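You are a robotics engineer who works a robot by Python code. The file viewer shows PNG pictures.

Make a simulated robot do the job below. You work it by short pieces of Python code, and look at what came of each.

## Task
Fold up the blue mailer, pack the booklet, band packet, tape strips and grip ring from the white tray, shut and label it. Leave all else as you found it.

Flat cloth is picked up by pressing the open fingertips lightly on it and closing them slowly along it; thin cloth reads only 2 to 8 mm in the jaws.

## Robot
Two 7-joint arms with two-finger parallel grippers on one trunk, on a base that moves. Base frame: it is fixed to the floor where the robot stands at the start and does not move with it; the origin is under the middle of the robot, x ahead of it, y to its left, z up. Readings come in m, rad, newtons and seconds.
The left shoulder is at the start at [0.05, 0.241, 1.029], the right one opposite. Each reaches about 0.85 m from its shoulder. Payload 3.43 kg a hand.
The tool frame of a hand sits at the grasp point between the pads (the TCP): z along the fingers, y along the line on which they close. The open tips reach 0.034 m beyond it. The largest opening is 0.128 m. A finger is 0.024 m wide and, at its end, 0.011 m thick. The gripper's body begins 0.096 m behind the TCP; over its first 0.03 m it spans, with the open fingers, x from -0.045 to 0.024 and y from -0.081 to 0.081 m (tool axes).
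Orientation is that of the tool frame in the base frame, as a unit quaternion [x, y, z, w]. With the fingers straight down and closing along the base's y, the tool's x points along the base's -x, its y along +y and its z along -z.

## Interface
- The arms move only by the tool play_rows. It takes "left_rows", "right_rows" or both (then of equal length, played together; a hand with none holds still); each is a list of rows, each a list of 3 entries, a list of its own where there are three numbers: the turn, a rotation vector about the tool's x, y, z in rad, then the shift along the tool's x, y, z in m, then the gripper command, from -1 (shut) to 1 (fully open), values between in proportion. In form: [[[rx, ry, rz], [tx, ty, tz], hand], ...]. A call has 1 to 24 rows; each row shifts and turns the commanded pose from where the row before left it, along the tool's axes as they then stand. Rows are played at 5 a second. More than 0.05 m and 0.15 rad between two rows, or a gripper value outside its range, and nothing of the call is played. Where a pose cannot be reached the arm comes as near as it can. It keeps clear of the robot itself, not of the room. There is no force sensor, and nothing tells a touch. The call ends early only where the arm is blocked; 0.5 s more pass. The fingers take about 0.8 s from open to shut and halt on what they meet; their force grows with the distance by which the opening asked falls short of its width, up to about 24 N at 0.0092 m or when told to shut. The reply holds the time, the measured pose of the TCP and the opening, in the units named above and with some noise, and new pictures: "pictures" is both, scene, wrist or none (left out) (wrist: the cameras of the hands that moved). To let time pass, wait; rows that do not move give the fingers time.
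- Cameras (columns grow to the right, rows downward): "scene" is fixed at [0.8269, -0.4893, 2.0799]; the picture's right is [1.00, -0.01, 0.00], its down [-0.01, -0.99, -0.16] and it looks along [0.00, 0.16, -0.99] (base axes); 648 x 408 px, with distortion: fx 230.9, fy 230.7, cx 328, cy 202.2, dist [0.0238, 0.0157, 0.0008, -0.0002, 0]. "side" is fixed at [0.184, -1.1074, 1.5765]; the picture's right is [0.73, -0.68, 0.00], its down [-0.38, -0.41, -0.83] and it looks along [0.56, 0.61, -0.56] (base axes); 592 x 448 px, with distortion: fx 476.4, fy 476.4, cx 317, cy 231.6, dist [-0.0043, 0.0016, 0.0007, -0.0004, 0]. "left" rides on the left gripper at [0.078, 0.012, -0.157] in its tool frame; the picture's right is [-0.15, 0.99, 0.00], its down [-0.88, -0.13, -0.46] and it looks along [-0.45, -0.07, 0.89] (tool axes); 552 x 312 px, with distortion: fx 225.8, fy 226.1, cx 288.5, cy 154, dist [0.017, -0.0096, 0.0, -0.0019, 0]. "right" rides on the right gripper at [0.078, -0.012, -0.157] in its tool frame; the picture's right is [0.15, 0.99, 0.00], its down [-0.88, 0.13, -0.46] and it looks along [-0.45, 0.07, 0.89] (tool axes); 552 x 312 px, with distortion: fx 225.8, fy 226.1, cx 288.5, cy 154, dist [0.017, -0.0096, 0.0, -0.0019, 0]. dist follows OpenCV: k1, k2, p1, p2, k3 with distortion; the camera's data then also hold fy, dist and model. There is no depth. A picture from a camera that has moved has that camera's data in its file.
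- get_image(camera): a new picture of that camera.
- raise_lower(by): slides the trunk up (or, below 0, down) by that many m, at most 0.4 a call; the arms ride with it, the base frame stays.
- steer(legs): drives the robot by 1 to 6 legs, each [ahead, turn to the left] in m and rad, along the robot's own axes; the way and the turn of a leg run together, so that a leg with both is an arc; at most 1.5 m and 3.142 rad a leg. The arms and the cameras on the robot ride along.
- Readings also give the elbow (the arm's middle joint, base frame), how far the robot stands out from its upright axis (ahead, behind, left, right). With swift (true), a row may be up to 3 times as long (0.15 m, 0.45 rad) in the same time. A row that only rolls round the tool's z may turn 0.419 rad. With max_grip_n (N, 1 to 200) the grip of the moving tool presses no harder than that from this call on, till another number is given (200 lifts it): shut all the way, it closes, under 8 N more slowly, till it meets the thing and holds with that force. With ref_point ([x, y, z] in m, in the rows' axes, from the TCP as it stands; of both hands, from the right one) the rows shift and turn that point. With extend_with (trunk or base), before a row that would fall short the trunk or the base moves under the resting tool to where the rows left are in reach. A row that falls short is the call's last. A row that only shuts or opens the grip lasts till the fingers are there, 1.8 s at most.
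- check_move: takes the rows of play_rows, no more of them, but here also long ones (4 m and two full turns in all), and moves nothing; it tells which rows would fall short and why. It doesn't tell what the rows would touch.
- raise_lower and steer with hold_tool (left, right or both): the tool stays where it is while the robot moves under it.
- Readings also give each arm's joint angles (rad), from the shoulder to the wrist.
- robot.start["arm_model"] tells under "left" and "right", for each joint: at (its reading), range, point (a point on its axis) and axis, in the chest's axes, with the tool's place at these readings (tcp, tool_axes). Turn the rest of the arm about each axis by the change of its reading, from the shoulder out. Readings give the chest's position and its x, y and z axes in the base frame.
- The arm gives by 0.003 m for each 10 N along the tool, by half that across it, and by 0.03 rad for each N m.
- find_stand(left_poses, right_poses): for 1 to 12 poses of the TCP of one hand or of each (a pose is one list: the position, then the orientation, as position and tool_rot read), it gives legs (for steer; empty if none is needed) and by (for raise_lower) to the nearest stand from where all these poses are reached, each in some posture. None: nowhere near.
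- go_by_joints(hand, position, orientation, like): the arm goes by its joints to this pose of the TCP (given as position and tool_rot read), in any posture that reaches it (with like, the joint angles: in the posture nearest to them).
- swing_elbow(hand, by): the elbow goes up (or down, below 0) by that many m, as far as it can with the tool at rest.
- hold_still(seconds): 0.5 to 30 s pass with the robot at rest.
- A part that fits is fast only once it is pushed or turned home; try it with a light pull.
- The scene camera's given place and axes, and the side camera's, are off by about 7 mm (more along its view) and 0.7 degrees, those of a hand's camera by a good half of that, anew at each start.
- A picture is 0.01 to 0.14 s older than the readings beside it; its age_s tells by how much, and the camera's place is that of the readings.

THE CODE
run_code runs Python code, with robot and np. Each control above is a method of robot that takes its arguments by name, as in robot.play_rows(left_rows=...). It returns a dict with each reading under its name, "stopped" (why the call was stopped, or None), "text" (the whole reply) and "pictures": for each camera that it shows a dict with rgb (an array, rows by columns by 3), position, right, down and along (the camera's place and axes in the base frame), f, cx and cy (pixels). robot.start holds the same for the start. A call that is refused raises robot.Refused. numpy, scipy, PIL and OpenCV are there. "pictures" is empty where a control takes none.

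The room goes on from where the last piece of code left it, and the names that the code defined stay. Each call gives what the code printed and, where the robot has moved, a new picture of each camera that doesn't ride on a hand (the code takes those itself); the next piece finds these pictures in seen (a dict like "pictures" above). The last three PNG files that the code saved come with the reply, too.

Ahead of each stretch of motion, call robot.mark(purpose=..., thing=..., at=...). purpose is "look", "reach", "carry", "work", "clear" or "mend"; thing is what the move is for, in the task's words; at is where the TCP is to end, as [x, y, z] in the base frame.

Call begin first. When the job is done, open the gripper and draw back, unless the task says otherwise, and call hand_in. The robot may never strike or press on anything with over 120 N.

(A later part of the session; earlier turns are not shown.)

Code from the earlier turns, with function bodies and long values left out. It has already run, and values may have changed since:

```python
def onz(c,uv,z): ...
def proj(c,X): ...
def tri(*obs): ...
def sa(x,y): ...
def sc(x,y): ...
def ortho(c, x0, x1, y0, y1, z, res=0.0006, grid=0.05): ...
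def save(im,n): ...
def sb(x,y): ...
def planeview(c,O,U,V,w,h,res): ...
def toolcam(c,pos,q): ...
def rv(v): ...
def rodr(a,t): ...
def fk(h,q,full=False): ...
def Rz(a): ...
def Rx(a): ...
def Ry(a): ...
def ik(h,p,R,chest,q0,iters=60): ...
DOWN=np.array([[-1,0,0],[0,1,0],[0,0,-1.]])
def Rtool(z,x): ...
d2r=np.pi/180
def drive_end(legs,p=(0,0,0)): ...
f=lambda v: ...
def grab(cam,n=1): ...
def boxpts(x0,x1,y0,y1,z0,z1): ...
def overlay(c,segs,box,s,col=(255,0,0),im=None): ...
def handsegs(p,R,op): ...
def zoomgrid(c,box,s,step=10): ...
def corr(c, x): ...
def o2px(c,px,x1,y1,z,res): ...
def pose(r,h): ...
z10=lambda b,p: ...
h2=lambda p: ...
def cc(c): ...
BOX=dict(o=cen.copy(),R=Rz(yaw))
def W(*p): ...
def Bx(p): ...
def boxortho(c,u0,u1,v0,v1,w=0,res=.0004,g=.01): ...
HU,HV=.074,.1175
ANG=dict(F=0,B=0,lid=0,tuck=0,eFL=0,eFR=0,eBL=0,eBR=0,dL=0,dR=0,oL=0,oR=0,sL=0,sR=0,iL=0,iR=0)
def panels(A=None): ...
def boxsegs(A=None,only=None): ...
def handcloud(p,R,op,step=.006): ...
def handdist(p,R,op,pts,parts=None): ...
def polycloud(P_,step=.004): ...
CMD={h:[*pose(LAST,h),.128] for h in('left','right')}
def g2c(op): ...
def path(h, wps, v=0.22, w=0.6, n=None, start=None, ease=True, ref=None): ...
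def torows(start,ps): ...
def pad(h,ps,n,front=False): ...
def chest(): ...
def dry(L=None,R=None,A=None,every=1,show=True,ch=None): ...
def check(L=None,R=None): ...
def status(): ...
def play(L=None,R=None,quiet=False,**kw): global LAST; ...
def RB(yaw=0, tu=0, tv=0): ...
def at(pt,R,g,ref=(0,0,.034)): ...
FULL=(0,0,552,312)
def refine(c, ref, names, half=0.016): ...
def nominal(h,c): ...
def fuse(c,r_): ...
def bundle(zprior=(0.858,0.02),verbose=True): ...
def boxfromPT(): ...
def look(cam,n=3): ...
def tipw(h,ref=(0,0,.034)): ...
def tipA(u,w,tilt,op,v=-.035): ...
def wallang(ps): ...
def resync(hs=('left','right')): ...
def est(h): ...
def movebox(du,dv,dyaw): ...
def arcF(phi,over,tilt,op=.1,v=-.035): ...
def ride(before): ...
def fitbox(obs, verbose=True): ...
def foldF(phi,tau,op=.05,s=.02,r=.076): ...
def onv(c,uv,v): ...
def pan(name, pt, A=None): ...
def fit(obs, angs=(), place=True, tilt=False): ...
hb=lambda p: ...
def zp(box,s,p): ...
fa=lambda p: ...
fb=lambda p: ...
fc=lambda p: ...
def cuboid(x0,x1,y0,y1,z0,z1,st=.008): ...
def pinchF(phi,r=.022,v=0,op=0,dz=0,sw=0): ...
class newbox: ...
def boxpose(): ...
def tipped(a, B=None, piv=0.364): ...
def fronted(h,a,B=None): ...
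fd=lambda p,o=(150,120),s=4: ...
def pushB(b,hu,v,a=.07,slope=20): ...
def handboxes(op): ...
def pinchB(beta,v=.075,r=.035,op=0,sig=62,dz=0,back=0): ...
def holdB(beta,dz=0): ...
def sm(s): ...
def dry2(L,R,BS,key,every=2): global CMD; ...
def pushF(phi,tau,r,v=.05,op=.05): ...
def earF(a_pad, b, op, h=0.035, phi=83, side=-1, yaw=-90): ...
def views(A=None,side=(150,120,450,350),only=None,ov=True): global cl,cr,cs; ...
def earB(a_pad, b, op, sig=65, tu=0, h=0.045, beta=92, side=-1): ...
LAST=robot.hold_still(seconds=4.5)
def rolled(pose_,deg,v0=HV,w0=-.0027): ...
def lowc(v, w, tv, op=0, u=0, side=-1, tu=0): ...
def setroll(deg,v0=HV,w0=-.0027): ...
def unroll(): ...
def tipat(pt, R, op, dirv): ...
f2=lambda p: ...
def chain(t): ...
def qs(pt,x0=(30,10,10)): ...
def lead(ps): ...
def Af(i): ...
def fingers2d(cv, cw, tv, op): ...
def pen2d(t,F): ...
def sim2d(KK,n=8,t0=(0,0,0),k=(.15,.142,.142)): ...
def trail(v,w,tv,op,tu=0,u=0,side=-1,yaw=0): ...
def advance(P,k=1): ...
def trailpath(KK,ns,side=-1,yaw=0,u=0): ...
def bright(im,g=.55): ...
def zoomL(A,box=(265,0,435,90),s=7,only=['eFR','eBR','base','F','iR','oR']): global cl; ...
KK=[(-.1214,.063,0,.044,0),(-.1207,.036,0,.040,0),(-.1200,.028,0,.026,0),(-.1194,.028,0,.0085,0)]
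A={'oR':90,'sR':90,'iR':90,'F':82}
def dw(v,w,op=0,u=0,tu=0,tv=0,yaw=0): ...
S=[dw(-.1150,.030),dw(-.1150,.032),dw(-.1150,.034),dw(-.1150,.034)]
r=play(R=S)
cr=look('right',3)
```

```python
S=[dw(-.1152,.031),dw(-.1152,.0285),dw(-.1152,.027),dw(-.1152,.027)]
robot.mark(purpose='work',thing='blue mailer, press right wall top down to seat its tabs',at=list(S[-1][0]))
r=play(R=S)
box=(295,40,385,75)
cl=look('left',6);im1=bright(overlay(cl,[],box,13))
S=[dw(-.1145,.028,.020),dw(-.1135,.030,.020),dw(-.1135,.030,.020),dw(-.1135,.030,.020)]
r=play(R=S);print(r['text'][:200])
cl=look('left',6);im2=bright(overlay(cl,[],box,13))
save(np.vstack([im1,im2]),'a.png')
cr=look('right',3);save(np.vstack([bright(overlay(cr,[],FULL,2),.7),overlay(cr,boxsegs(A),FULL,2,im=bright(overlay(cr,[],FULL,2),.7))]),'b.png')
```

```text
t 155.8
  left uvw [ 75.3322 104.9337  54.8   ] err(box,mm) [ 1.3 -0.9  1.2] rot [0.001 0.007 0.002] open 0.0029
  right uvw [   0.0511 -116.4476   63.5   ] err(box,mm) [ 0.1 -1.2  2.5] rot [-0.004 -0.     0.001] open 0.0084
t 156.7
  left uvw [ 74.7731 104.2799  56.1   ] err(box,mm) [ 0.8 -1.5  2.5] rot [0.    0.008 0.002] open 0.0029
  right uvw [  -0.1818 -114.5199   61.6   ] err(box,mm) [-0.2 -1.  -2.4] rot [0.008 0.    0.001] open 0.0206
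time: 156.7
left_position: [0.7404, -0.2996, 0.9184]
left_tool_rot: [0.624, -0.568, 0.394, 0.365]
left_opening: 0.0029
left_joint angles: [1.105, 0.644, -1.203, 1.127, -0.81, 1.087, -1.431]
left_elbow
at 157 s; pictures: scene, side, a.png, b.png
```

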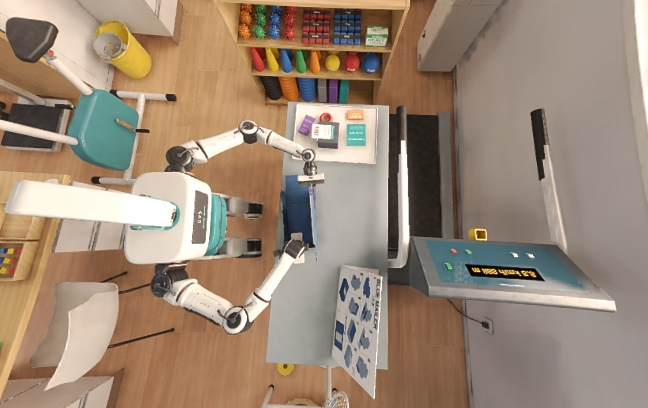

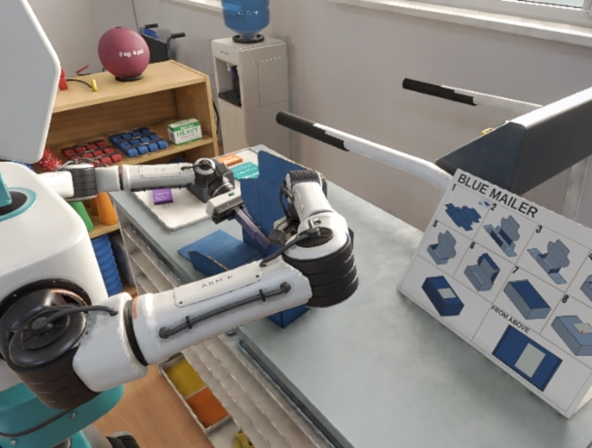

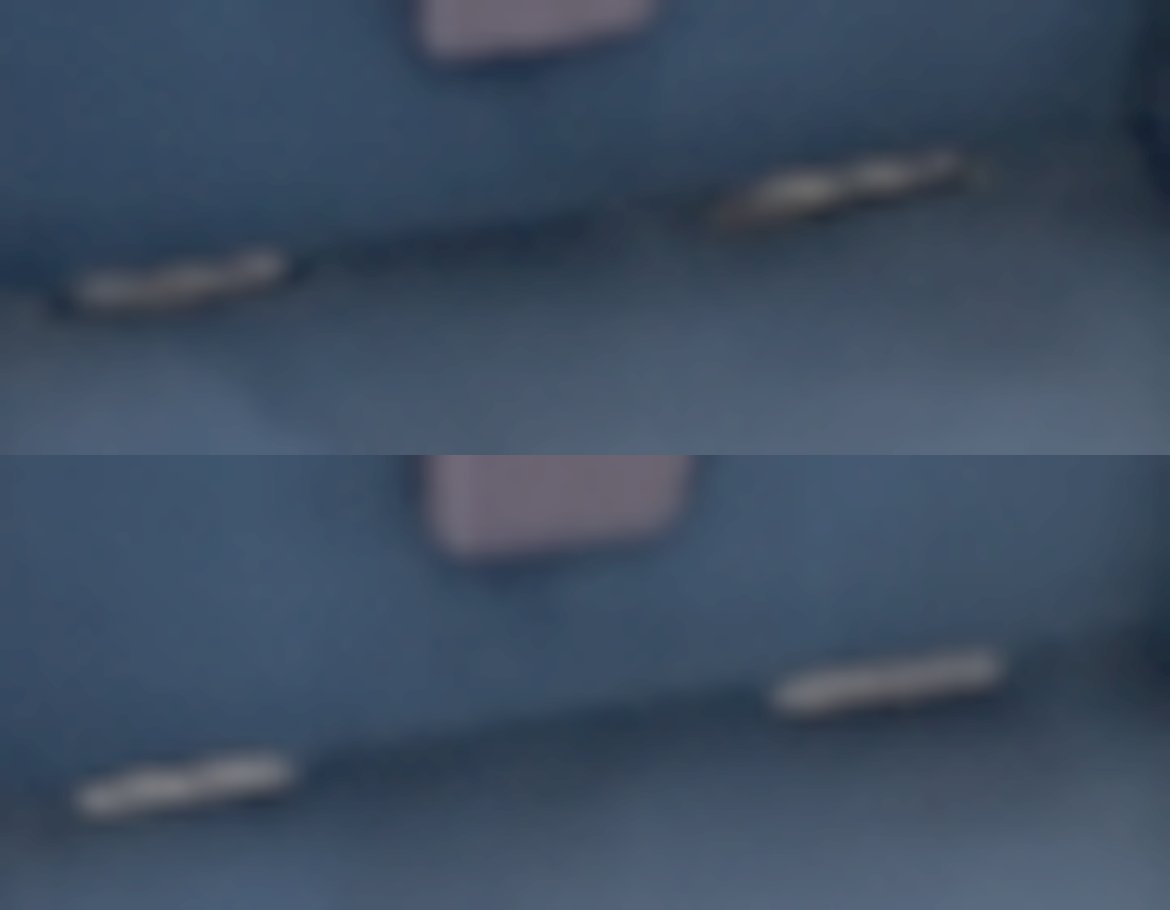

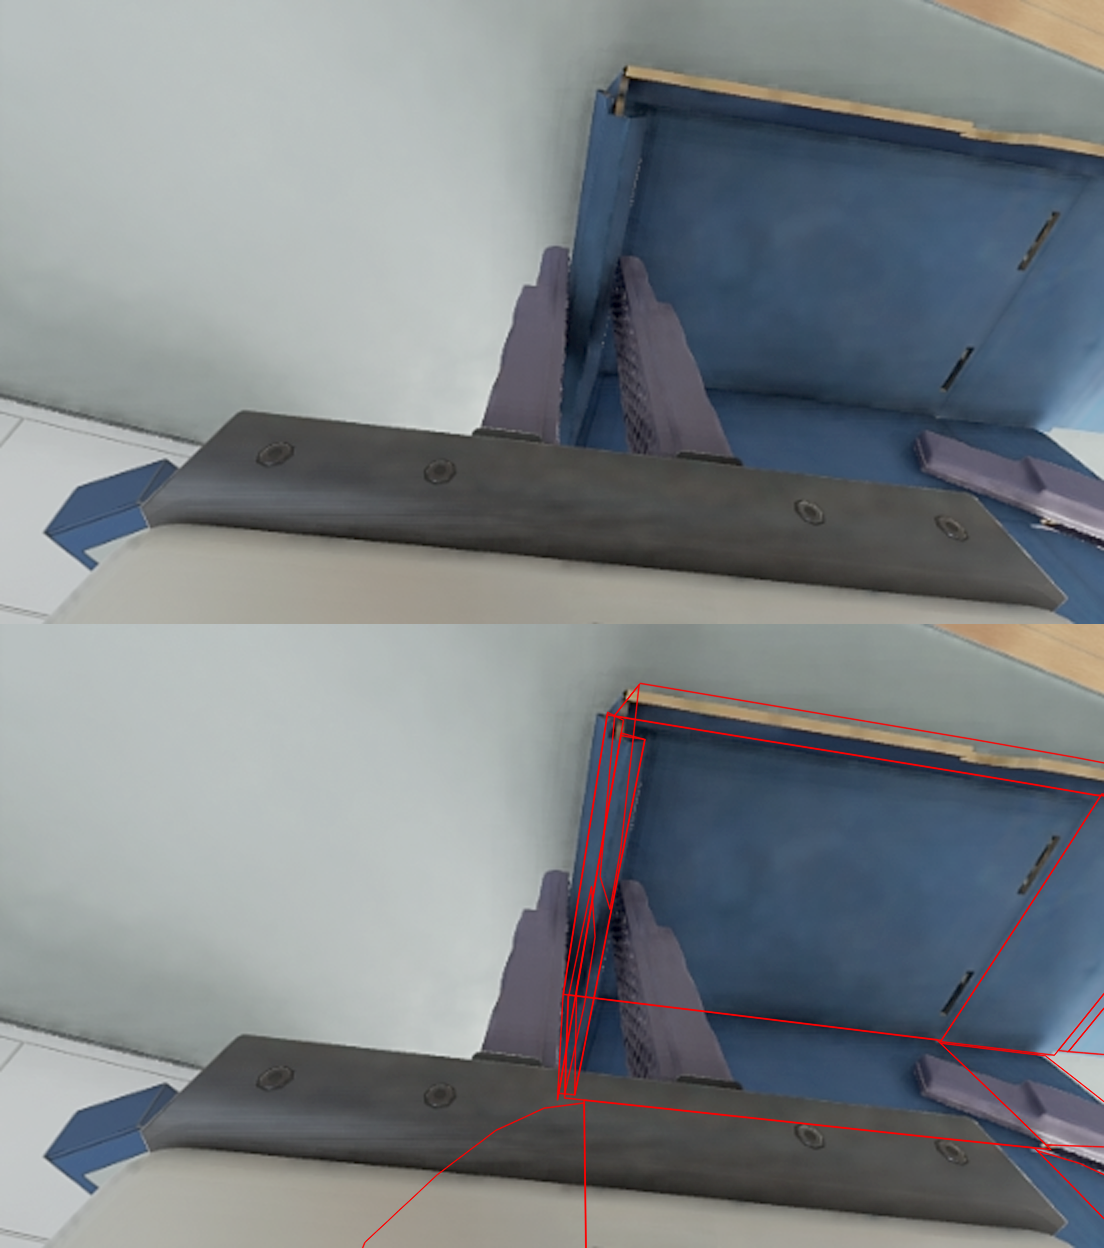

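```python
robot.mark(purpose='mend',thing='blue mailer, seat the right wall tabs',at=list(dw(-.1163,.026)[0]))
S=[dw(-.1145,.029,.016,tv=-1.5),dw(-.1158,.029,0,tv=-3),dw(-.1163,.030,0,tv=-3),dw(-.1163,.031,0,tv=-3),dw(-.1163,.032,0,tv=-3),dw(-.1163,.032,0,tv=-3)]
r=play(R=S,max_grip_n=12)
cl=look('left',6);im1=bright(overlay(cl,[],box,13));cl1=cl
S=[dw(-.1163,.030,0,tv=-3),dw(-.1163,.028,0,tv=-3),dw(-.1163,.026,0,tv=-3),dw(-.1163,.025,0,tv=-3),dw(-.1163,.025,0,tv=-3)]
if LAST['right_opening']<.0135:
    r=play(R=S)
cl=look('left',6);im2=bright(overlay(cl,[],box,13))
save(np.vstack([im1,im2]),'a.png')
save(zoomL(A),'b.png')
cr=look('right',3);save(bright(overlay(cr,[],(240,0,400,220),5)),'c.png')
```

```text
t 158.1
  left uvw [ 74.4792 105.5102  55.3   ] err(box,mm) [ 0.5 -0.3  1.7] rot [-0.012  0.005  0.001] open 0.0029
  right uvw [   0.1084 -114.6457   65.4   ] err(box,mm) [ 0.1 -0.1 -0.6] rot [0.01  0.003 0.001] open 0.0096
t 159.2
  left uvw [ 74.4444 105.1117  55.2   ] err(box,mm) [ 0.4 -0.7  1.6] rot [0.001 0.007 0.002] open 0.0029
  right uvw [   0.0686 -116.2483   62.6   ] err(box,mm) [ 0.1 -1.7  3.6] rot [ 0.012  0.003 -0.001] open 0.0098
at 159 s; pictures: scene, side, a.png, b.png, c.png
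```

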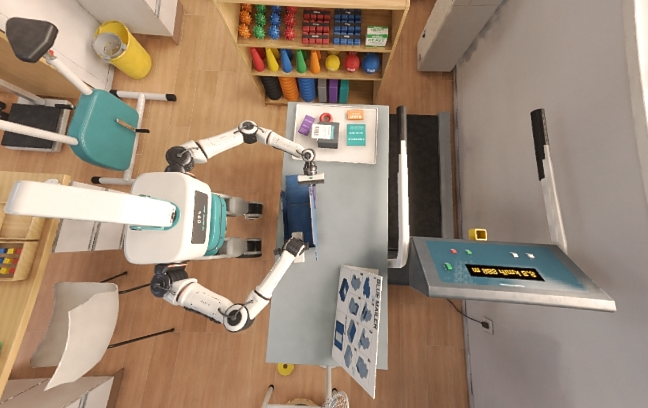

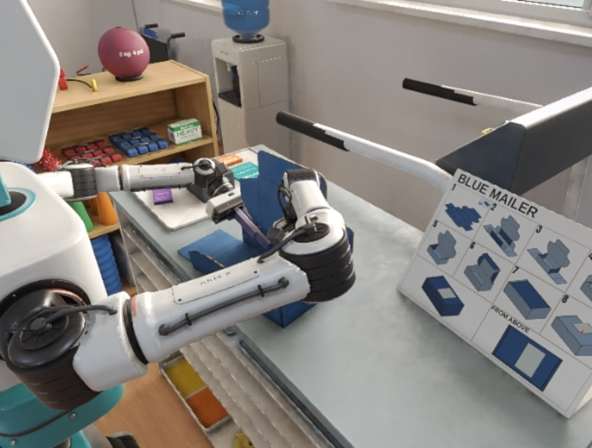

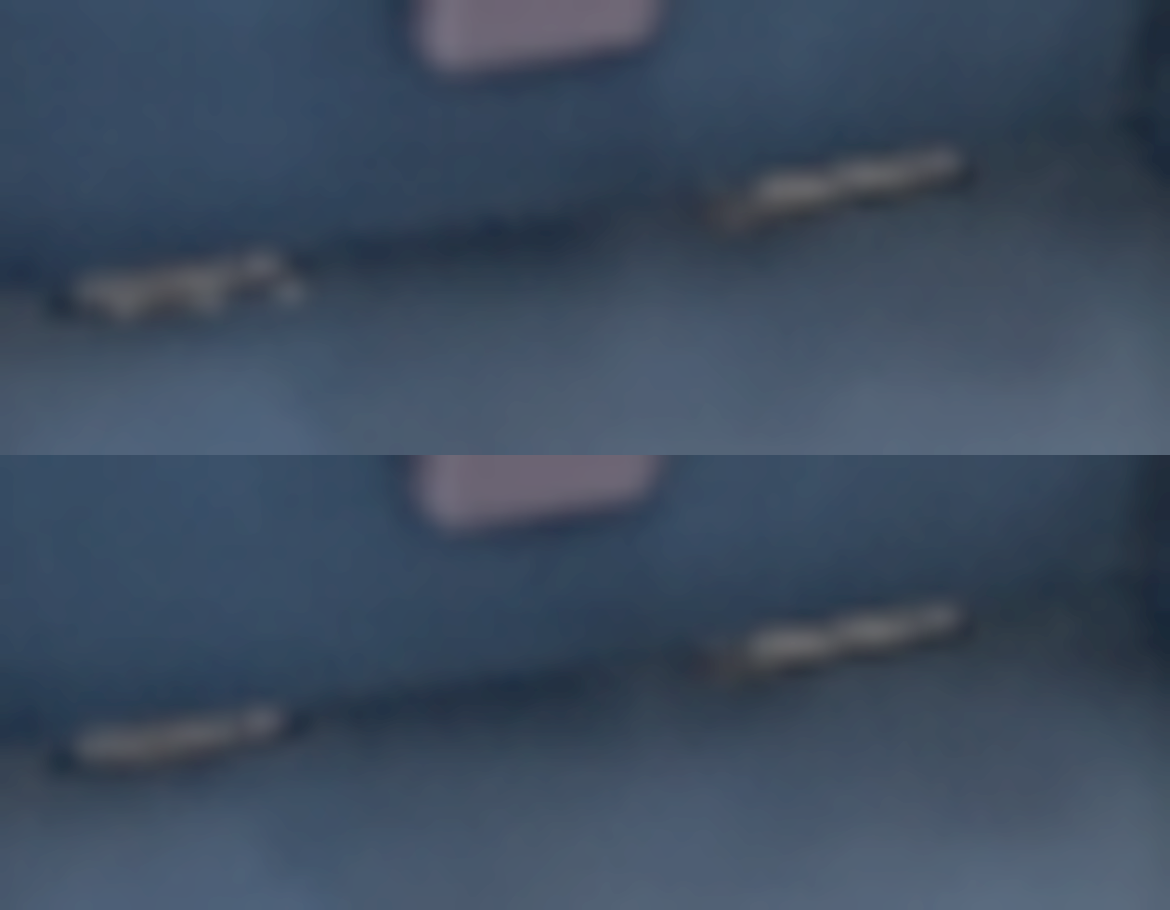

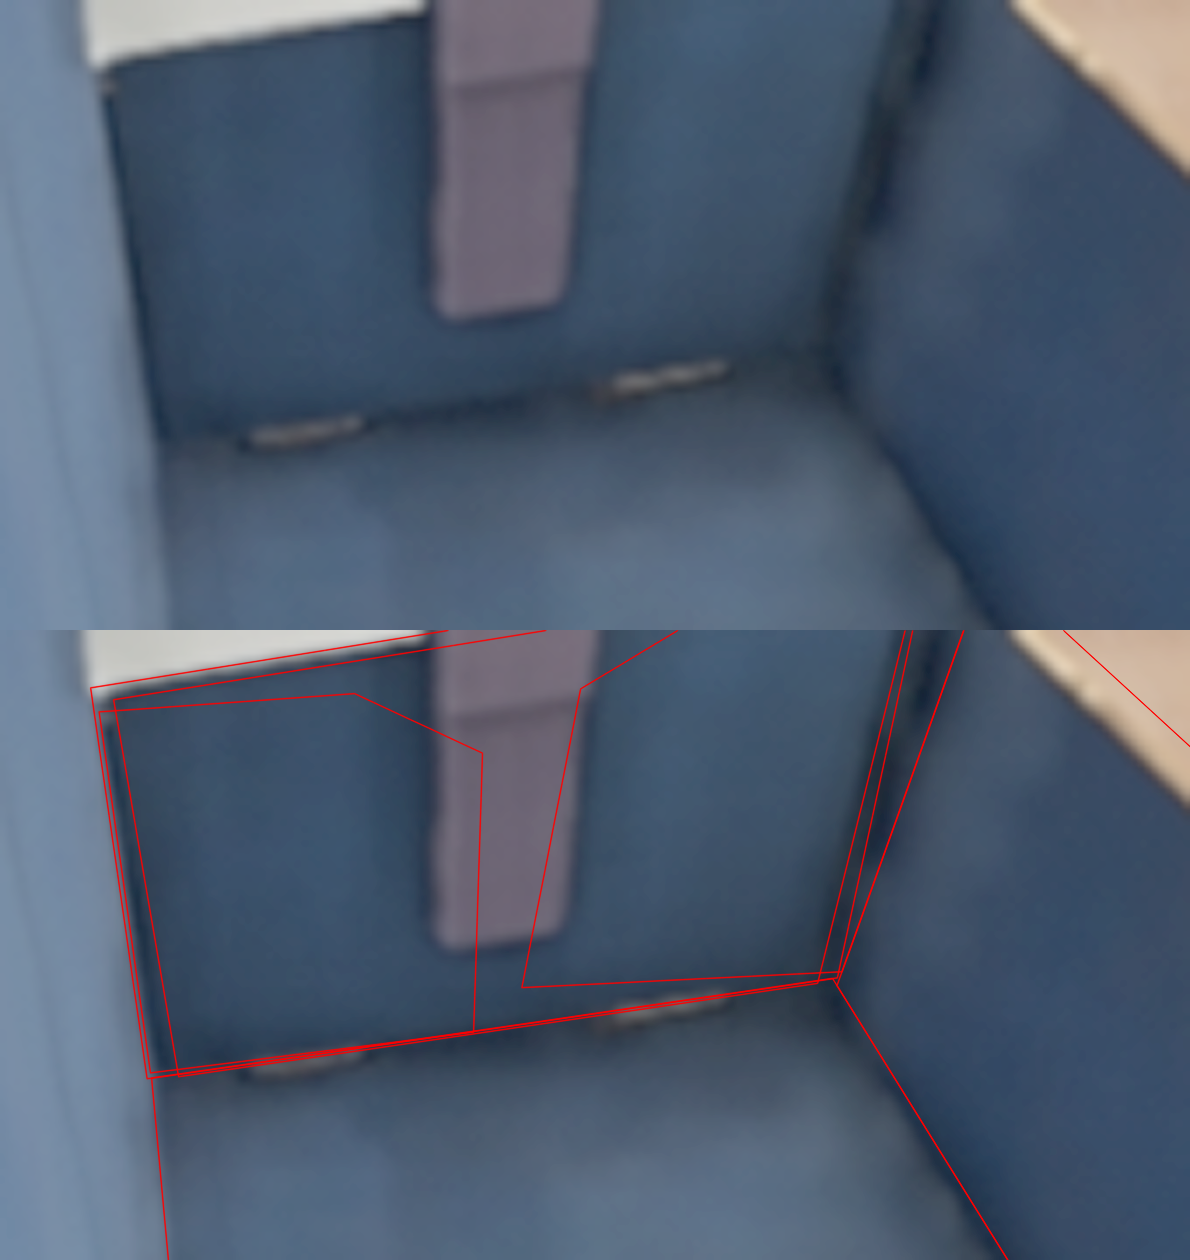

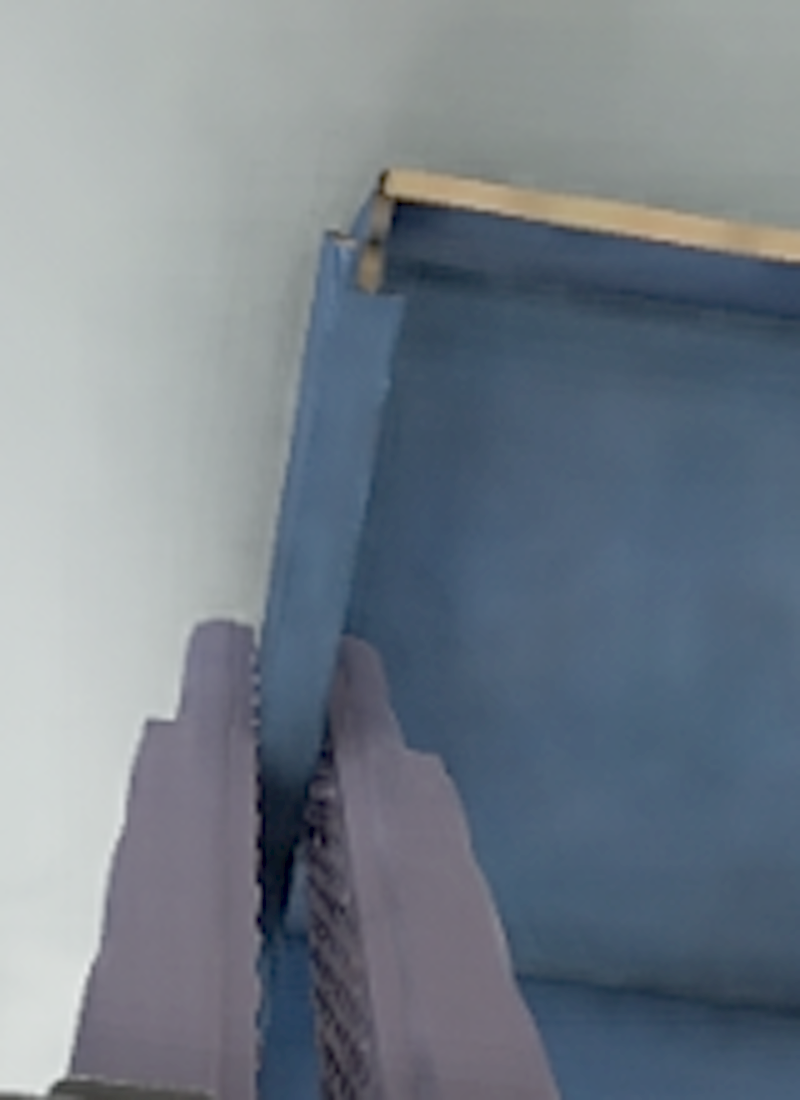

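```python
ANG.update(oR=90,sR=90,iR=90,eFR=90,eBR=90,F=84,B=89)
eL=lambda a,b,op,sig=65,tu=0,h=.045: earB(a,b,op,sig,tu,h,beta=89,side=1)
p0=CMD['left']
L0=[[p0[0],p0[1],.016]]*2
L1=path('left',[eL(.008,.02,.016,64,h=.049),eL(.008,-.04,.016,57,h=.048),eL(.006,-.082,.016,50,2),eL(-.013,-.091,.012,47,4),eL(-.027,-.078,.012,47,4),eL(-.027,-.055,.012,48,4)],v=.11,start=L0[-1])
K=[eL(-.008,-.049,.02,50,3),eL(.013,-.043,.036,52,2),eL(.031,-.025,.052,56,1),eL(.042,-.001,.06,60),eL(.042,.024,.06,63)]
L2=path('left',K,n=10,start=L1[-1])
L3=path('left',[eL(.031,.040,.040),eL(.019,.047,.0205)],n=6,start=L2[-1])
print(len(L1));dry(L=L0+L1+L2+L3,every=2);print(check(L=L0+L1+L2+L3))
```

```text
10
 0 | l ik 0/0.00 mg0.92(j6) z31 card67 eBL:7 B:7 dL:10 | hh 147
 2 | l ik 0/0.00 mg0.88(j6) z29 card61 eBL:8 B:8 dL:17 | hh 159
 4 | l ik 0/0.00 mg0.82(j6) z28 card61 eBL:8 B:10 | hh 188
 6 | l ik 0/0.00 mg0.76(j6) z29 card60 eBL:8 | hh 224
 8 | l ik 0/0.00 mg0.75(j6) z28 card55 eBL:18 | hh 262
10 | l ik 0/0.00 mg0.75(j6) z28 card67 eBL:17 | hh 252
12 | l ik 0/0.00 mg0.79(j6) z27 card78 eBL:3 | hh 231
14 | l ik 0/0.00 mg0.80(j6) z27 card77 eBL:8 | hh 222
16 | l ik 0/0.00 mg0.83(j6) z27 card72  | hh 207
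18 | l ik 0/0.00 mg0.85(j6) z25 card67 eBL:18 B:20 | hh 187
20 | l ik 0/0.00 mg0.88(j6) z24 card65 B:17 eBL:17 | hh 170
22 | l ik 0/0.00 mg0.90(j6) z24 card62 B:15 eBL:15 | hh 159
24 | l ik 0/0.00 mg0.91(j6) z24 card60 B:9 eBL:9 dL:18 | hh 151
26 | l ik 0/0.00 mg0.91(j6) z24 card63 B:4 eBL:4 dL:13 | hh 148
27 | l ik 0/0.00 mg0.91(j6) z24 card64 B:2 eBL:2 dL:12 | hh 148
every row is in reach
at 159 s; pictures: scene, side
```

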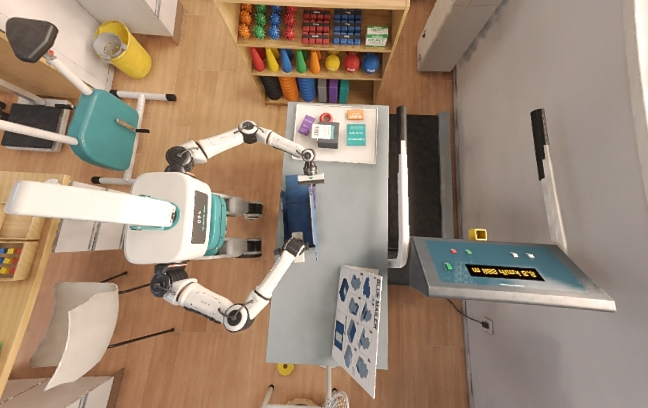

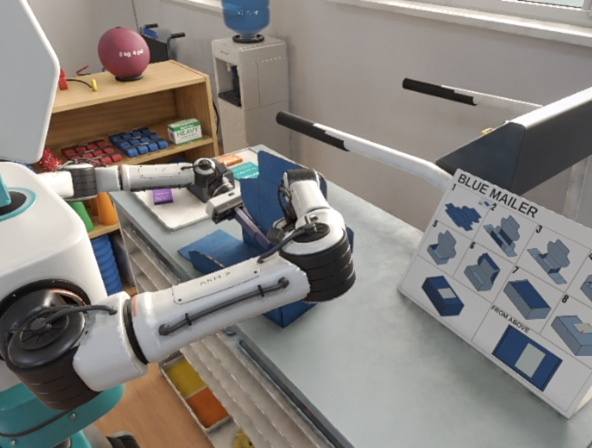

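```python
robot.mark(purpose='reach',thing='blue mailer, back left ear',at=list(L1[-1][0]))
play(L=L0+L1)
views(side=(150,120,450,350))
```

```text
t 162.7
  left uvw [107.0898 201.7342  59.    ] err(box,mm) [ 1.5 -1.3  1.8] rot [ 0.002  0.005 -0.001] open 0.0116
  right uvw [   0.8057 -114.7067   62.8   ] err(box,mm) [ 0.8 -0.2  3.8] rot [0.016 0.007 0.001] open 0.0093
at 163 s; pictures: scene, side, a.png, b.png
```

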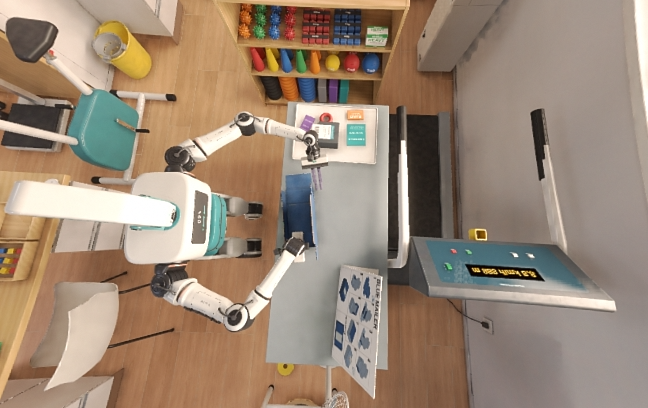

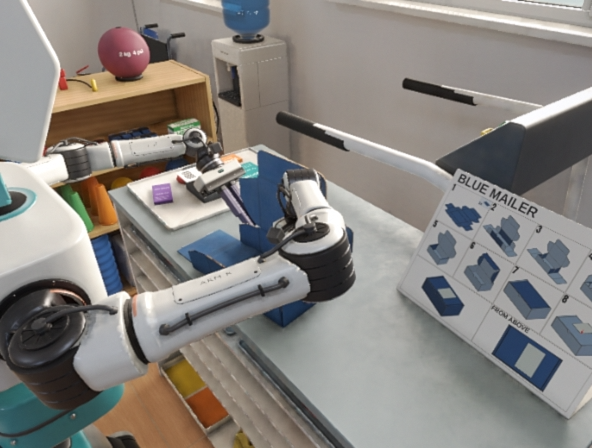

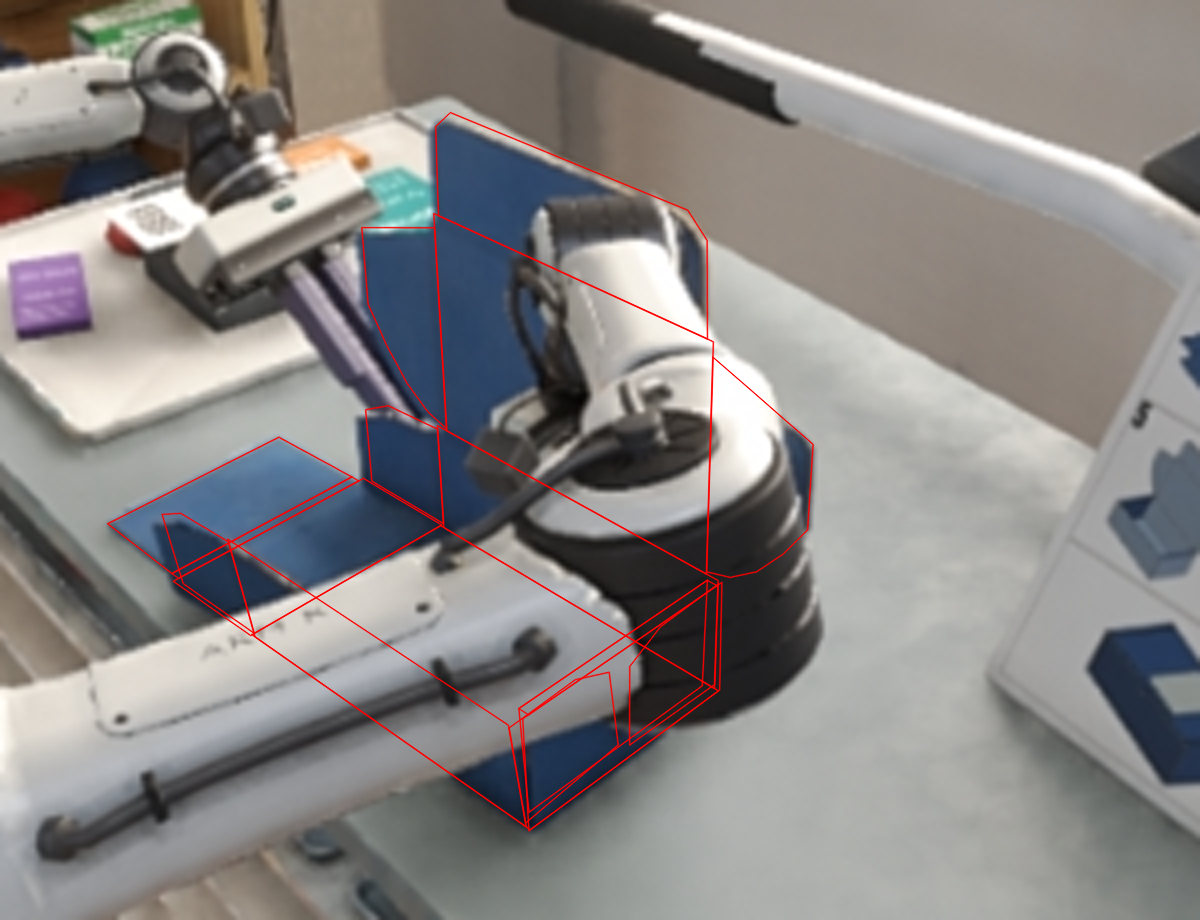

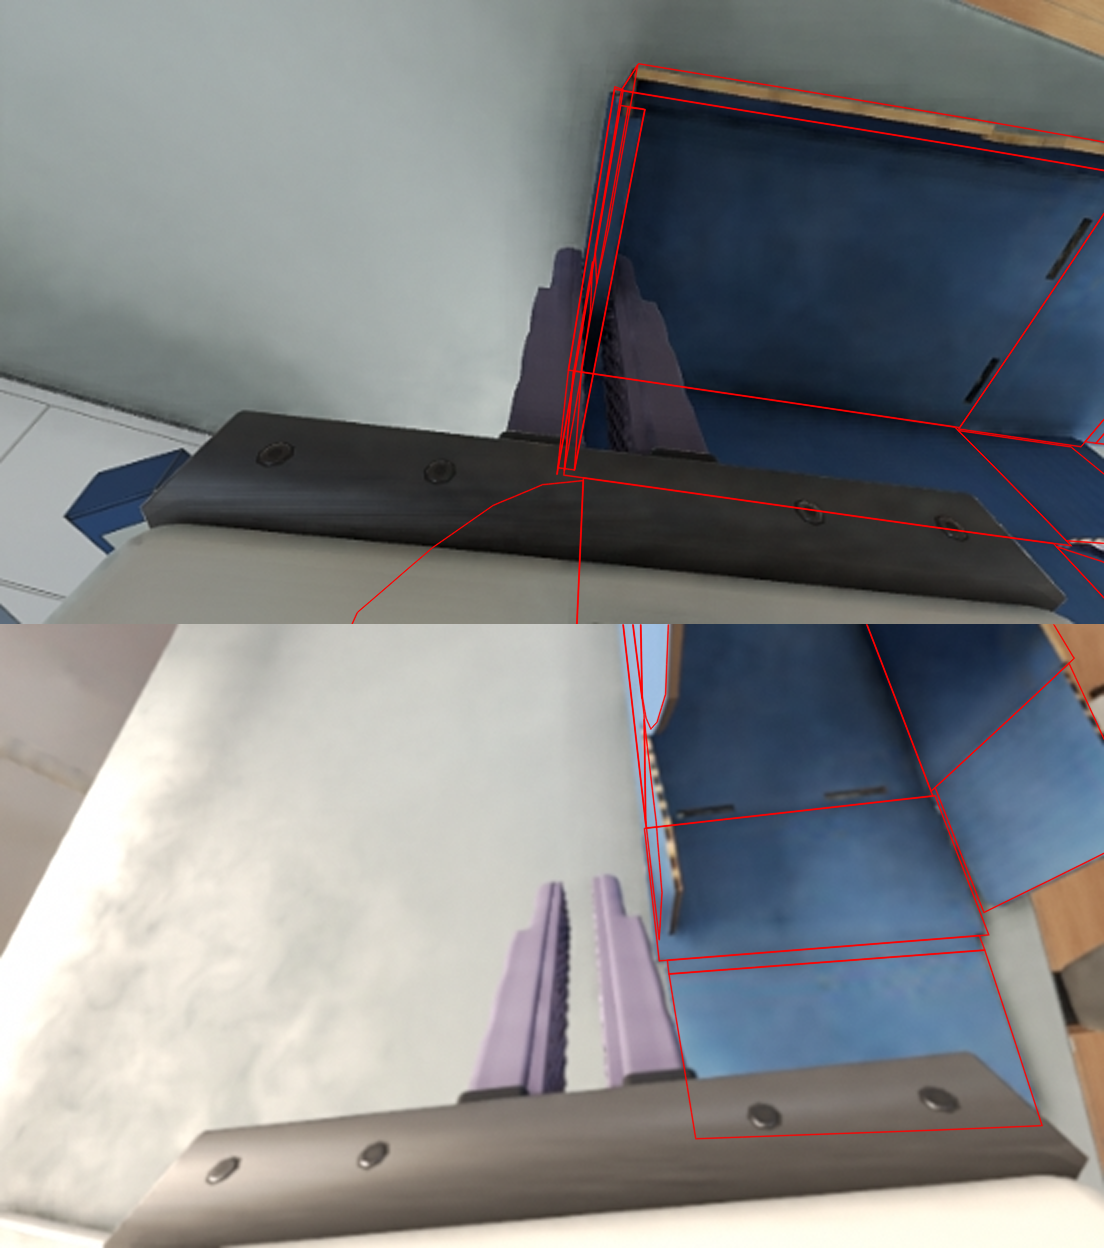

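```python
robot.mark(purpose='work',thing='blue mailer, fold back left ear',at=list(L3[-1][0]))
play(L=L2+L3)
LAST=robot.hold_still(seconds=3.5)
views({'eBL':158},side=(150,120,450,350))
```

```text
t 166.1
  left uvw [ 65.9494 103.245   49.    ] err(box,mm) [-0.1 -0.1  1.7] rot [ 0.001  0.    -0.005] open 0.0205
  right uvw [   1.0747 -113.9272   62.5   ] err(box,mm) [1.1 0.6 3.5] rot [0.016 0.003 0.003] open 0.0093
at 170 s; pictures: scene, side, a.png, b.png
```

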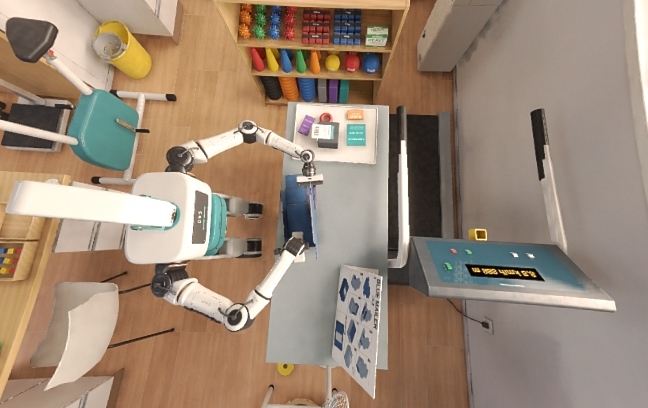

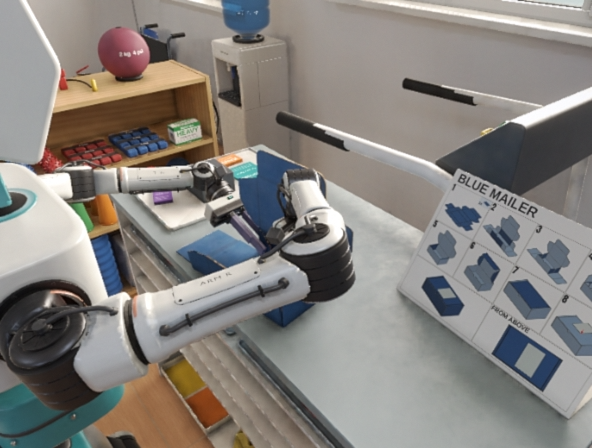

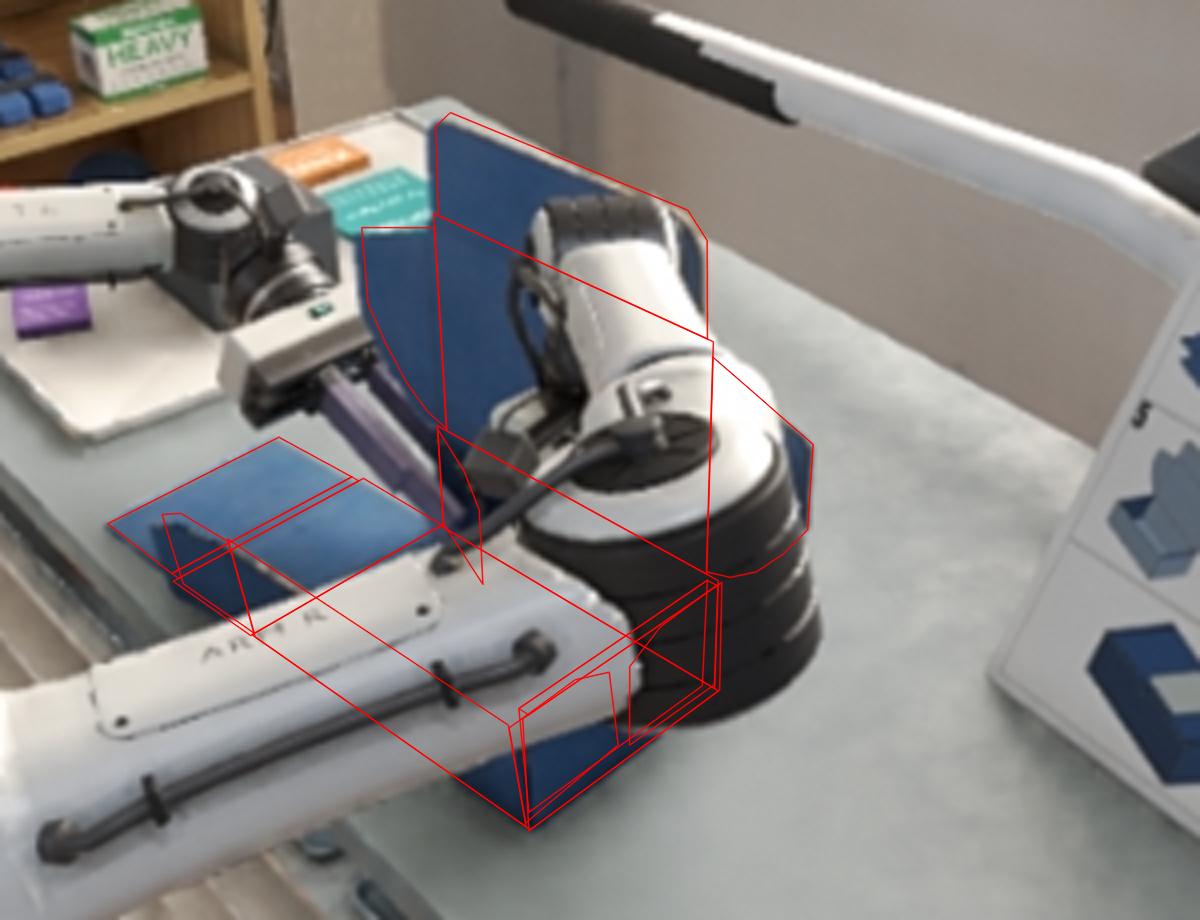

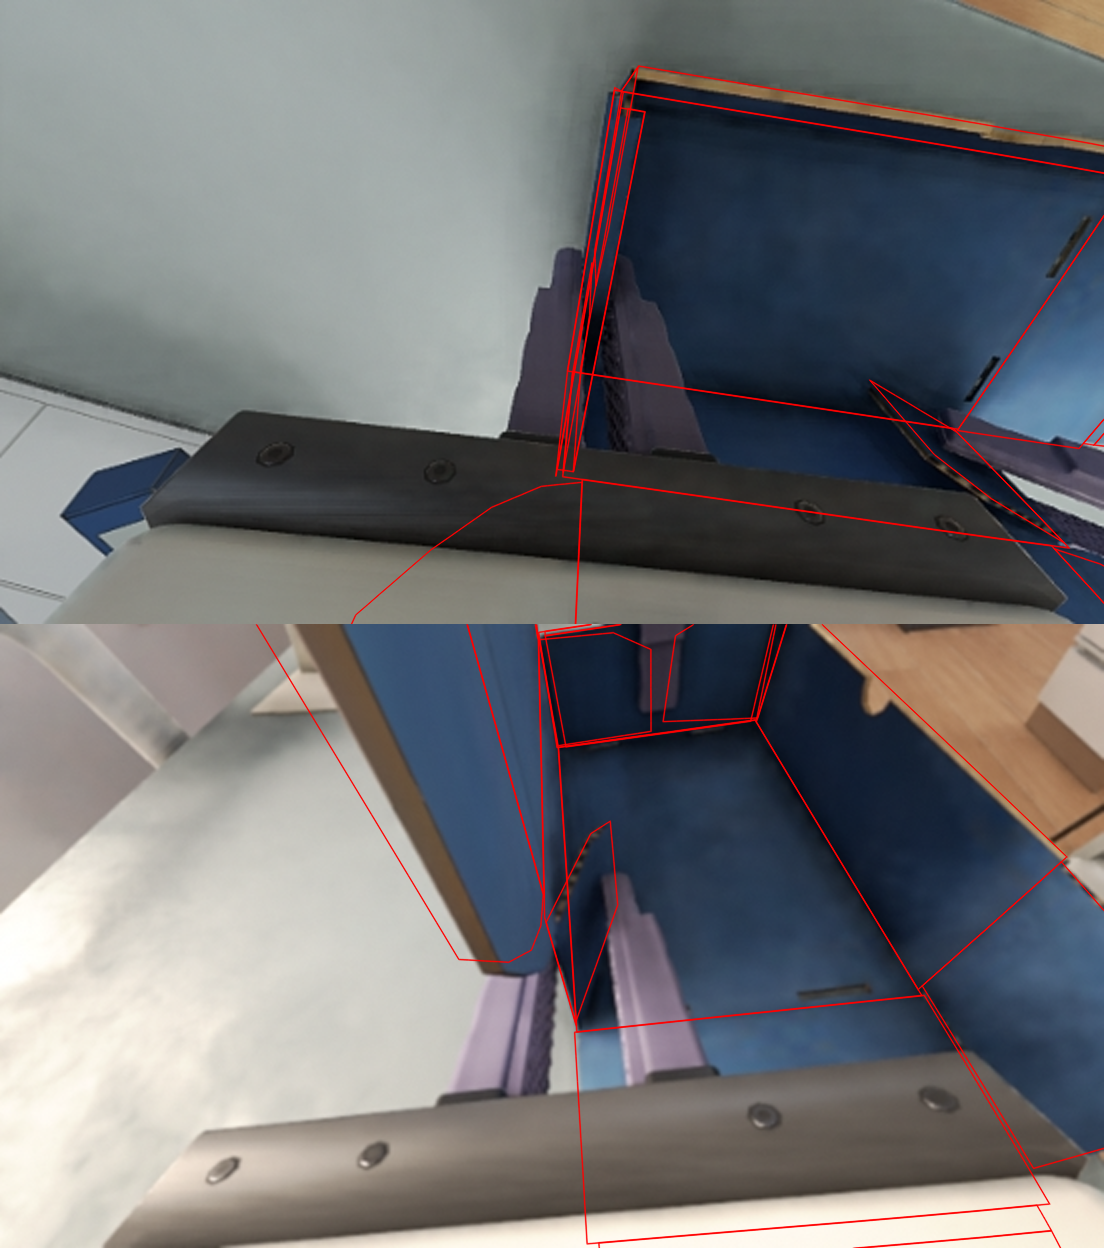

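```python
cl=look('left',6);save(bright(overlay(cl,[],(270,0,400,80),9),.5),'a.png')
ANG.update(eBL=90,B=90)
def RP(az,sig,side=1): return BOX['R']@Rz(side*az*d2r)@BOX['R'].T@RB(90*side,0,-side*sig)
Rp=RP(35,55)
def topP(w,u=-.040,v=-.1125): return at((u,v,w),Rp,0,(-.012,0,.034))
La=path('left',[eL(.031,.036,.045),eL(.042,.012,.06,63),eL(.044,-.022,.06,61,h=.056)],v=.09)
Lb=path('left',[at((.035,.15,.105),RP(3,58),.04),at((-.01,.06,.125),RP(18,56),.01),topP(.10,-.043,-.09),topP(.088)],v=.17,start=La[-1])
print(len(La),len(Lb));dry(L=La+Lb+[topP(.078)],every=1);print(check(L=La+Lb))
```

```text
5 13
 0 | l ik 0/0.00 mg0.92(j6) z24 card58 eBL:-5 B:14 | hh 154
 1 | l ik 0/0.00 mg0.89(j6) z24 card58 eBL:-5 B:17 | hh 165
 2 | l ik 0/0.00 mg0.87(j6) z25 card58 eBL:-3 B:18 | hh 177
 3 | l ik 0/0.00 mg0.84(j6) z30 card59 eBL:10 B:20 | hh 187
 4 | l ik 0/0.00 mg0.82(j6) z36 card61  | hh 194
 5 | l ik 0/0.00 mg0.85(j6) z63 card89 dL:13 | hh 186
 6 | l ik 0/0.00 mg0.87(j6) z86 card115 dL:-2 | hh 180
 7 | l ik 0/0.00 mg0.91(j6) z99 card134 dL:11 | hh 177
 8 | l ik 0/0.00 mg0.84(j4) z108 card153  | hh 160
 9 | l ik 0/0.00 mg0.67(j4) z114 card179  | hh 128
10 | l ik 0/0.00 mg0.54(j4) z117 card206  | hh 92
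11 | l ik 0/0.00 mg0.46(j4) z117 card229  | hh 62
12 | l ik 0/0.00 mg0.41(j4) z116 card252  | hh 34
13 | l ik 0/0.00 mg0.38(j4) z113 card275  | hh 19
14 | l ik 0/0.00 mg0.39(j4) z110 card298  | hh 11
15 | l ik 0/0.00 mg0.40(j4) z106 card292  | hh 16
16 | l ik 0/0.00 mg0.40(j5) z102 card281  | hh 15
17 | l ik 0/0.00 mg0.36(j5) z91 card265 oR:11 sR:11 iR:11 | hh 12
18 | l ik 0/0.00 mg0.34(j5) z80 card261 oR:1 sR:1 iR:1 | hh 12
every row is in reach
at 170 s; pictures: scene, side, a.png
```

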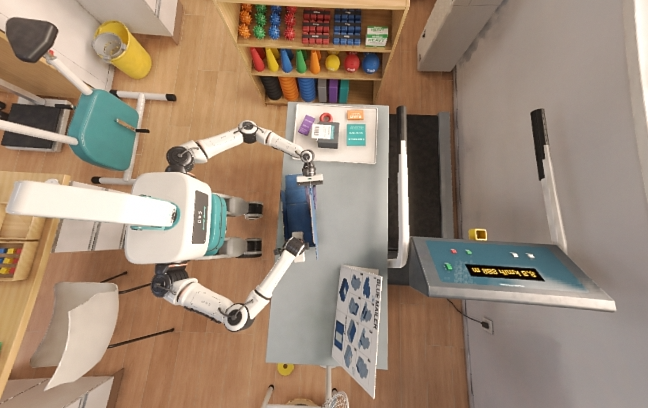

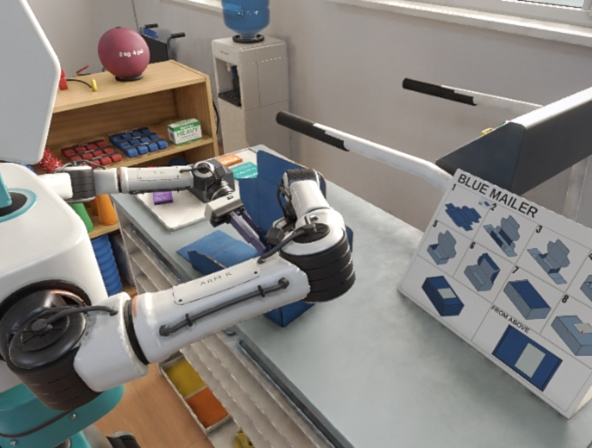

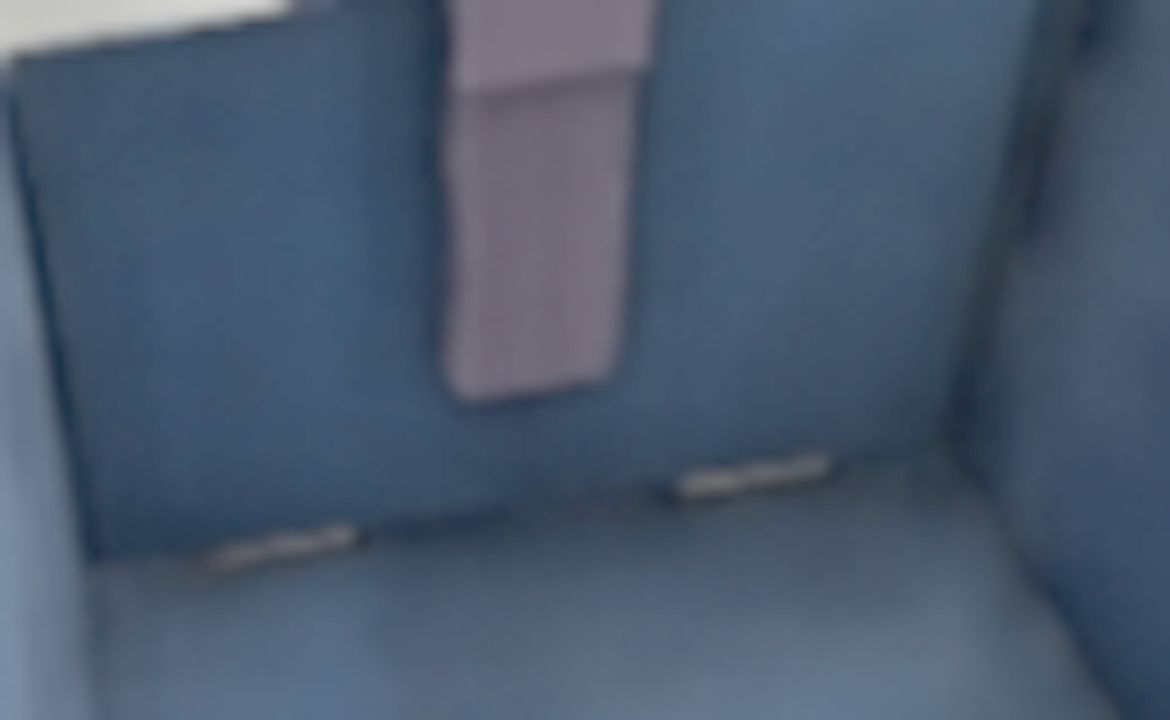

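```python
def fL(a_pad,b,op,sig=0,h=.035,phi=84):
    av=np.array([np.sin(phi*d2r),0,np.cos(phi*d2r)]);hv=np.array([-np.cos(phi*d2r),0,np.sin(phi*d2r)])
    R=BOX['R']@Ry(-(90-phi)*d2r)@Rx(-sig*d2r)@Rz(90*d2r)@DOWN
    return at(np.array([-HU,.1145-b,-.00135])+av*(a_pad-op/2)+hv*h,R,op)
ANG['eFL']=-4
Lb=path('left',[at((.02,.18,.045),RB(90,2,-50),.045),fL(.02,-.102,.025,36),fL(-.02,-.102,.02,30),fL(-.034,-.085,.02,28),fL(-.034,-.058,.02,26)],v=.16,start=La[-1])
K=[fL(-.010,-.057,.026,25),fL(.012,-.052,.040,24),fL(.031,-.036,.054,22),fL(.042,-.013,.06,20),fL(.042,.012,.06,18)]
L2=path('left',K,n=10,start=Lb[-1])
L3=path('left',[fL(.031,.028,.040,17),fL(.019,.035,.0205,16)],n=6,start=L2[-1])
print(len(La),len(Lb));dry(L=La+Lb+L2+L3,every=2);print(check(L=La+Lb+L2+L3))
```

```text
5 9
 0 | l ik 0/0.00 mg0.92(j6) z24 card58 eBL:-5 B:14 | hh 154
 2 | l ik 0/0.00 mg0.87(j6) z25 card58 eBL:-3 B:18 | hh 177
 4 | l ik 0/0.00 mg0.82(j6) z36 card61  | hh 194
 6 | l ik 0/0.00 mg0.89(j6) z38 card86  | hh 222
 8 | l ik 0/0.00 mg0.74(j4) z32 card95  | hh 248
10 | l ik 0/0.00 mg0.43(j4) z26 card114  | hh 267
12 | l ik 0/0.00 mg0.25(j4) z24 card148 eFL:19 | hh 243
14 | l ik 0/0.00 mg0.28(j4) z25 card160 eFL:8 | hh 213
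16 | l ik 0/0.00 mg0.35(j4) z27 card158 eFL:5 | hh 201
18 | l ik 0/0.00 mg0.42(j4) z28 card170 eFL:19 | hh 176
20 | l ik 0/0.00 mg0.47(j4) z29 card190 eFL:15 F:19 | hh 146
22 | l ik 0/0.00 mg0.50(j4) z29 card209 eFL:16 F:18 | hh 122
24 | l ik 0/0.00 mg0.52(j4) z30 card223 eFL:15 F:16 | hh 106
26 | l ik 0/0.00 mg0.53(j4) z30 card233 F:9 eFL:10 | hh 96
28 | l ik 0/0.00 mg0.54(j4) z31 card240 F:4 eFL:10 | hh 90
29 | l ik 0/0.00 mg0.54(j4) z31 card242 F:2 eFL:11 | hh 88
every row is in reach
at 170 s; pictures: scene, side
```

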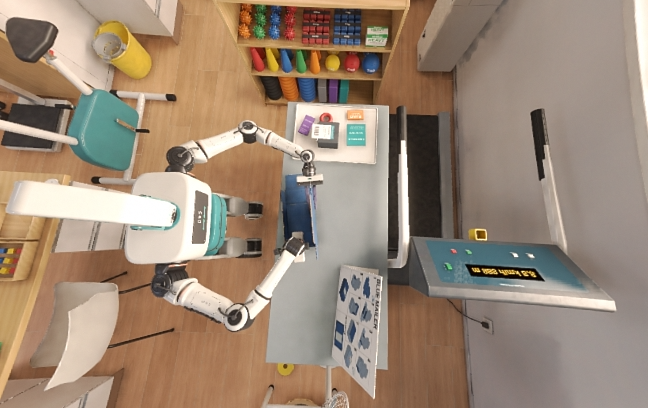

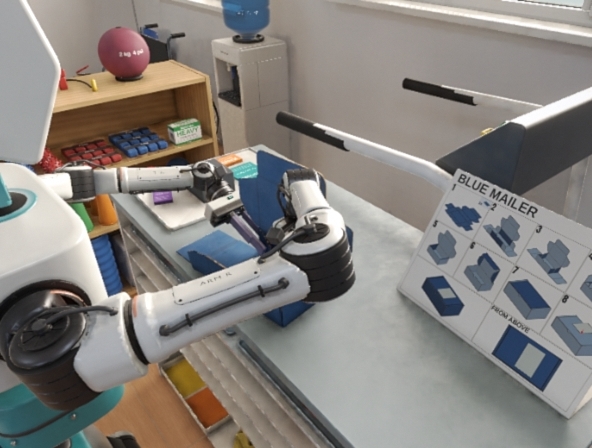

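```python
Lb=path('left',[at((.02,.18,.045),RB(90,2,-50),.045),fL(.02,-.102,.025,36),fL(-.02,-.102,.02,30),fL(-.034,-.085,.02,28),fL(-.034,-.058,.02,26)],n=11,start=La[-1])
robot.mark(purpose='clear',thing='blue mailer, back left ear',at=list(La[-1][0]))
play(L=La,quiet=True)
robot.mark(purpose='reach',thing='blue mailer, front left ear',at=list(Lb[-1][0]))
play(L=Lb)
views(side=(150,120,450,350))
```

```text
t 174.0
  left uvw [-123.8078  186.6006   60.7   ] err(box,mm) [ 0.8 -0.8  1.4] rot [ 0.002  0.001 -0.002] open 0.0197
  right uvw [   1.0834 -113.8276   62.4   ] err(box,mm) [1.1 0.7 3.4] rot [0.018 0.003 0.003] open 0.0093
at 174 s; pictures: scene, side, a.png, b.png
```

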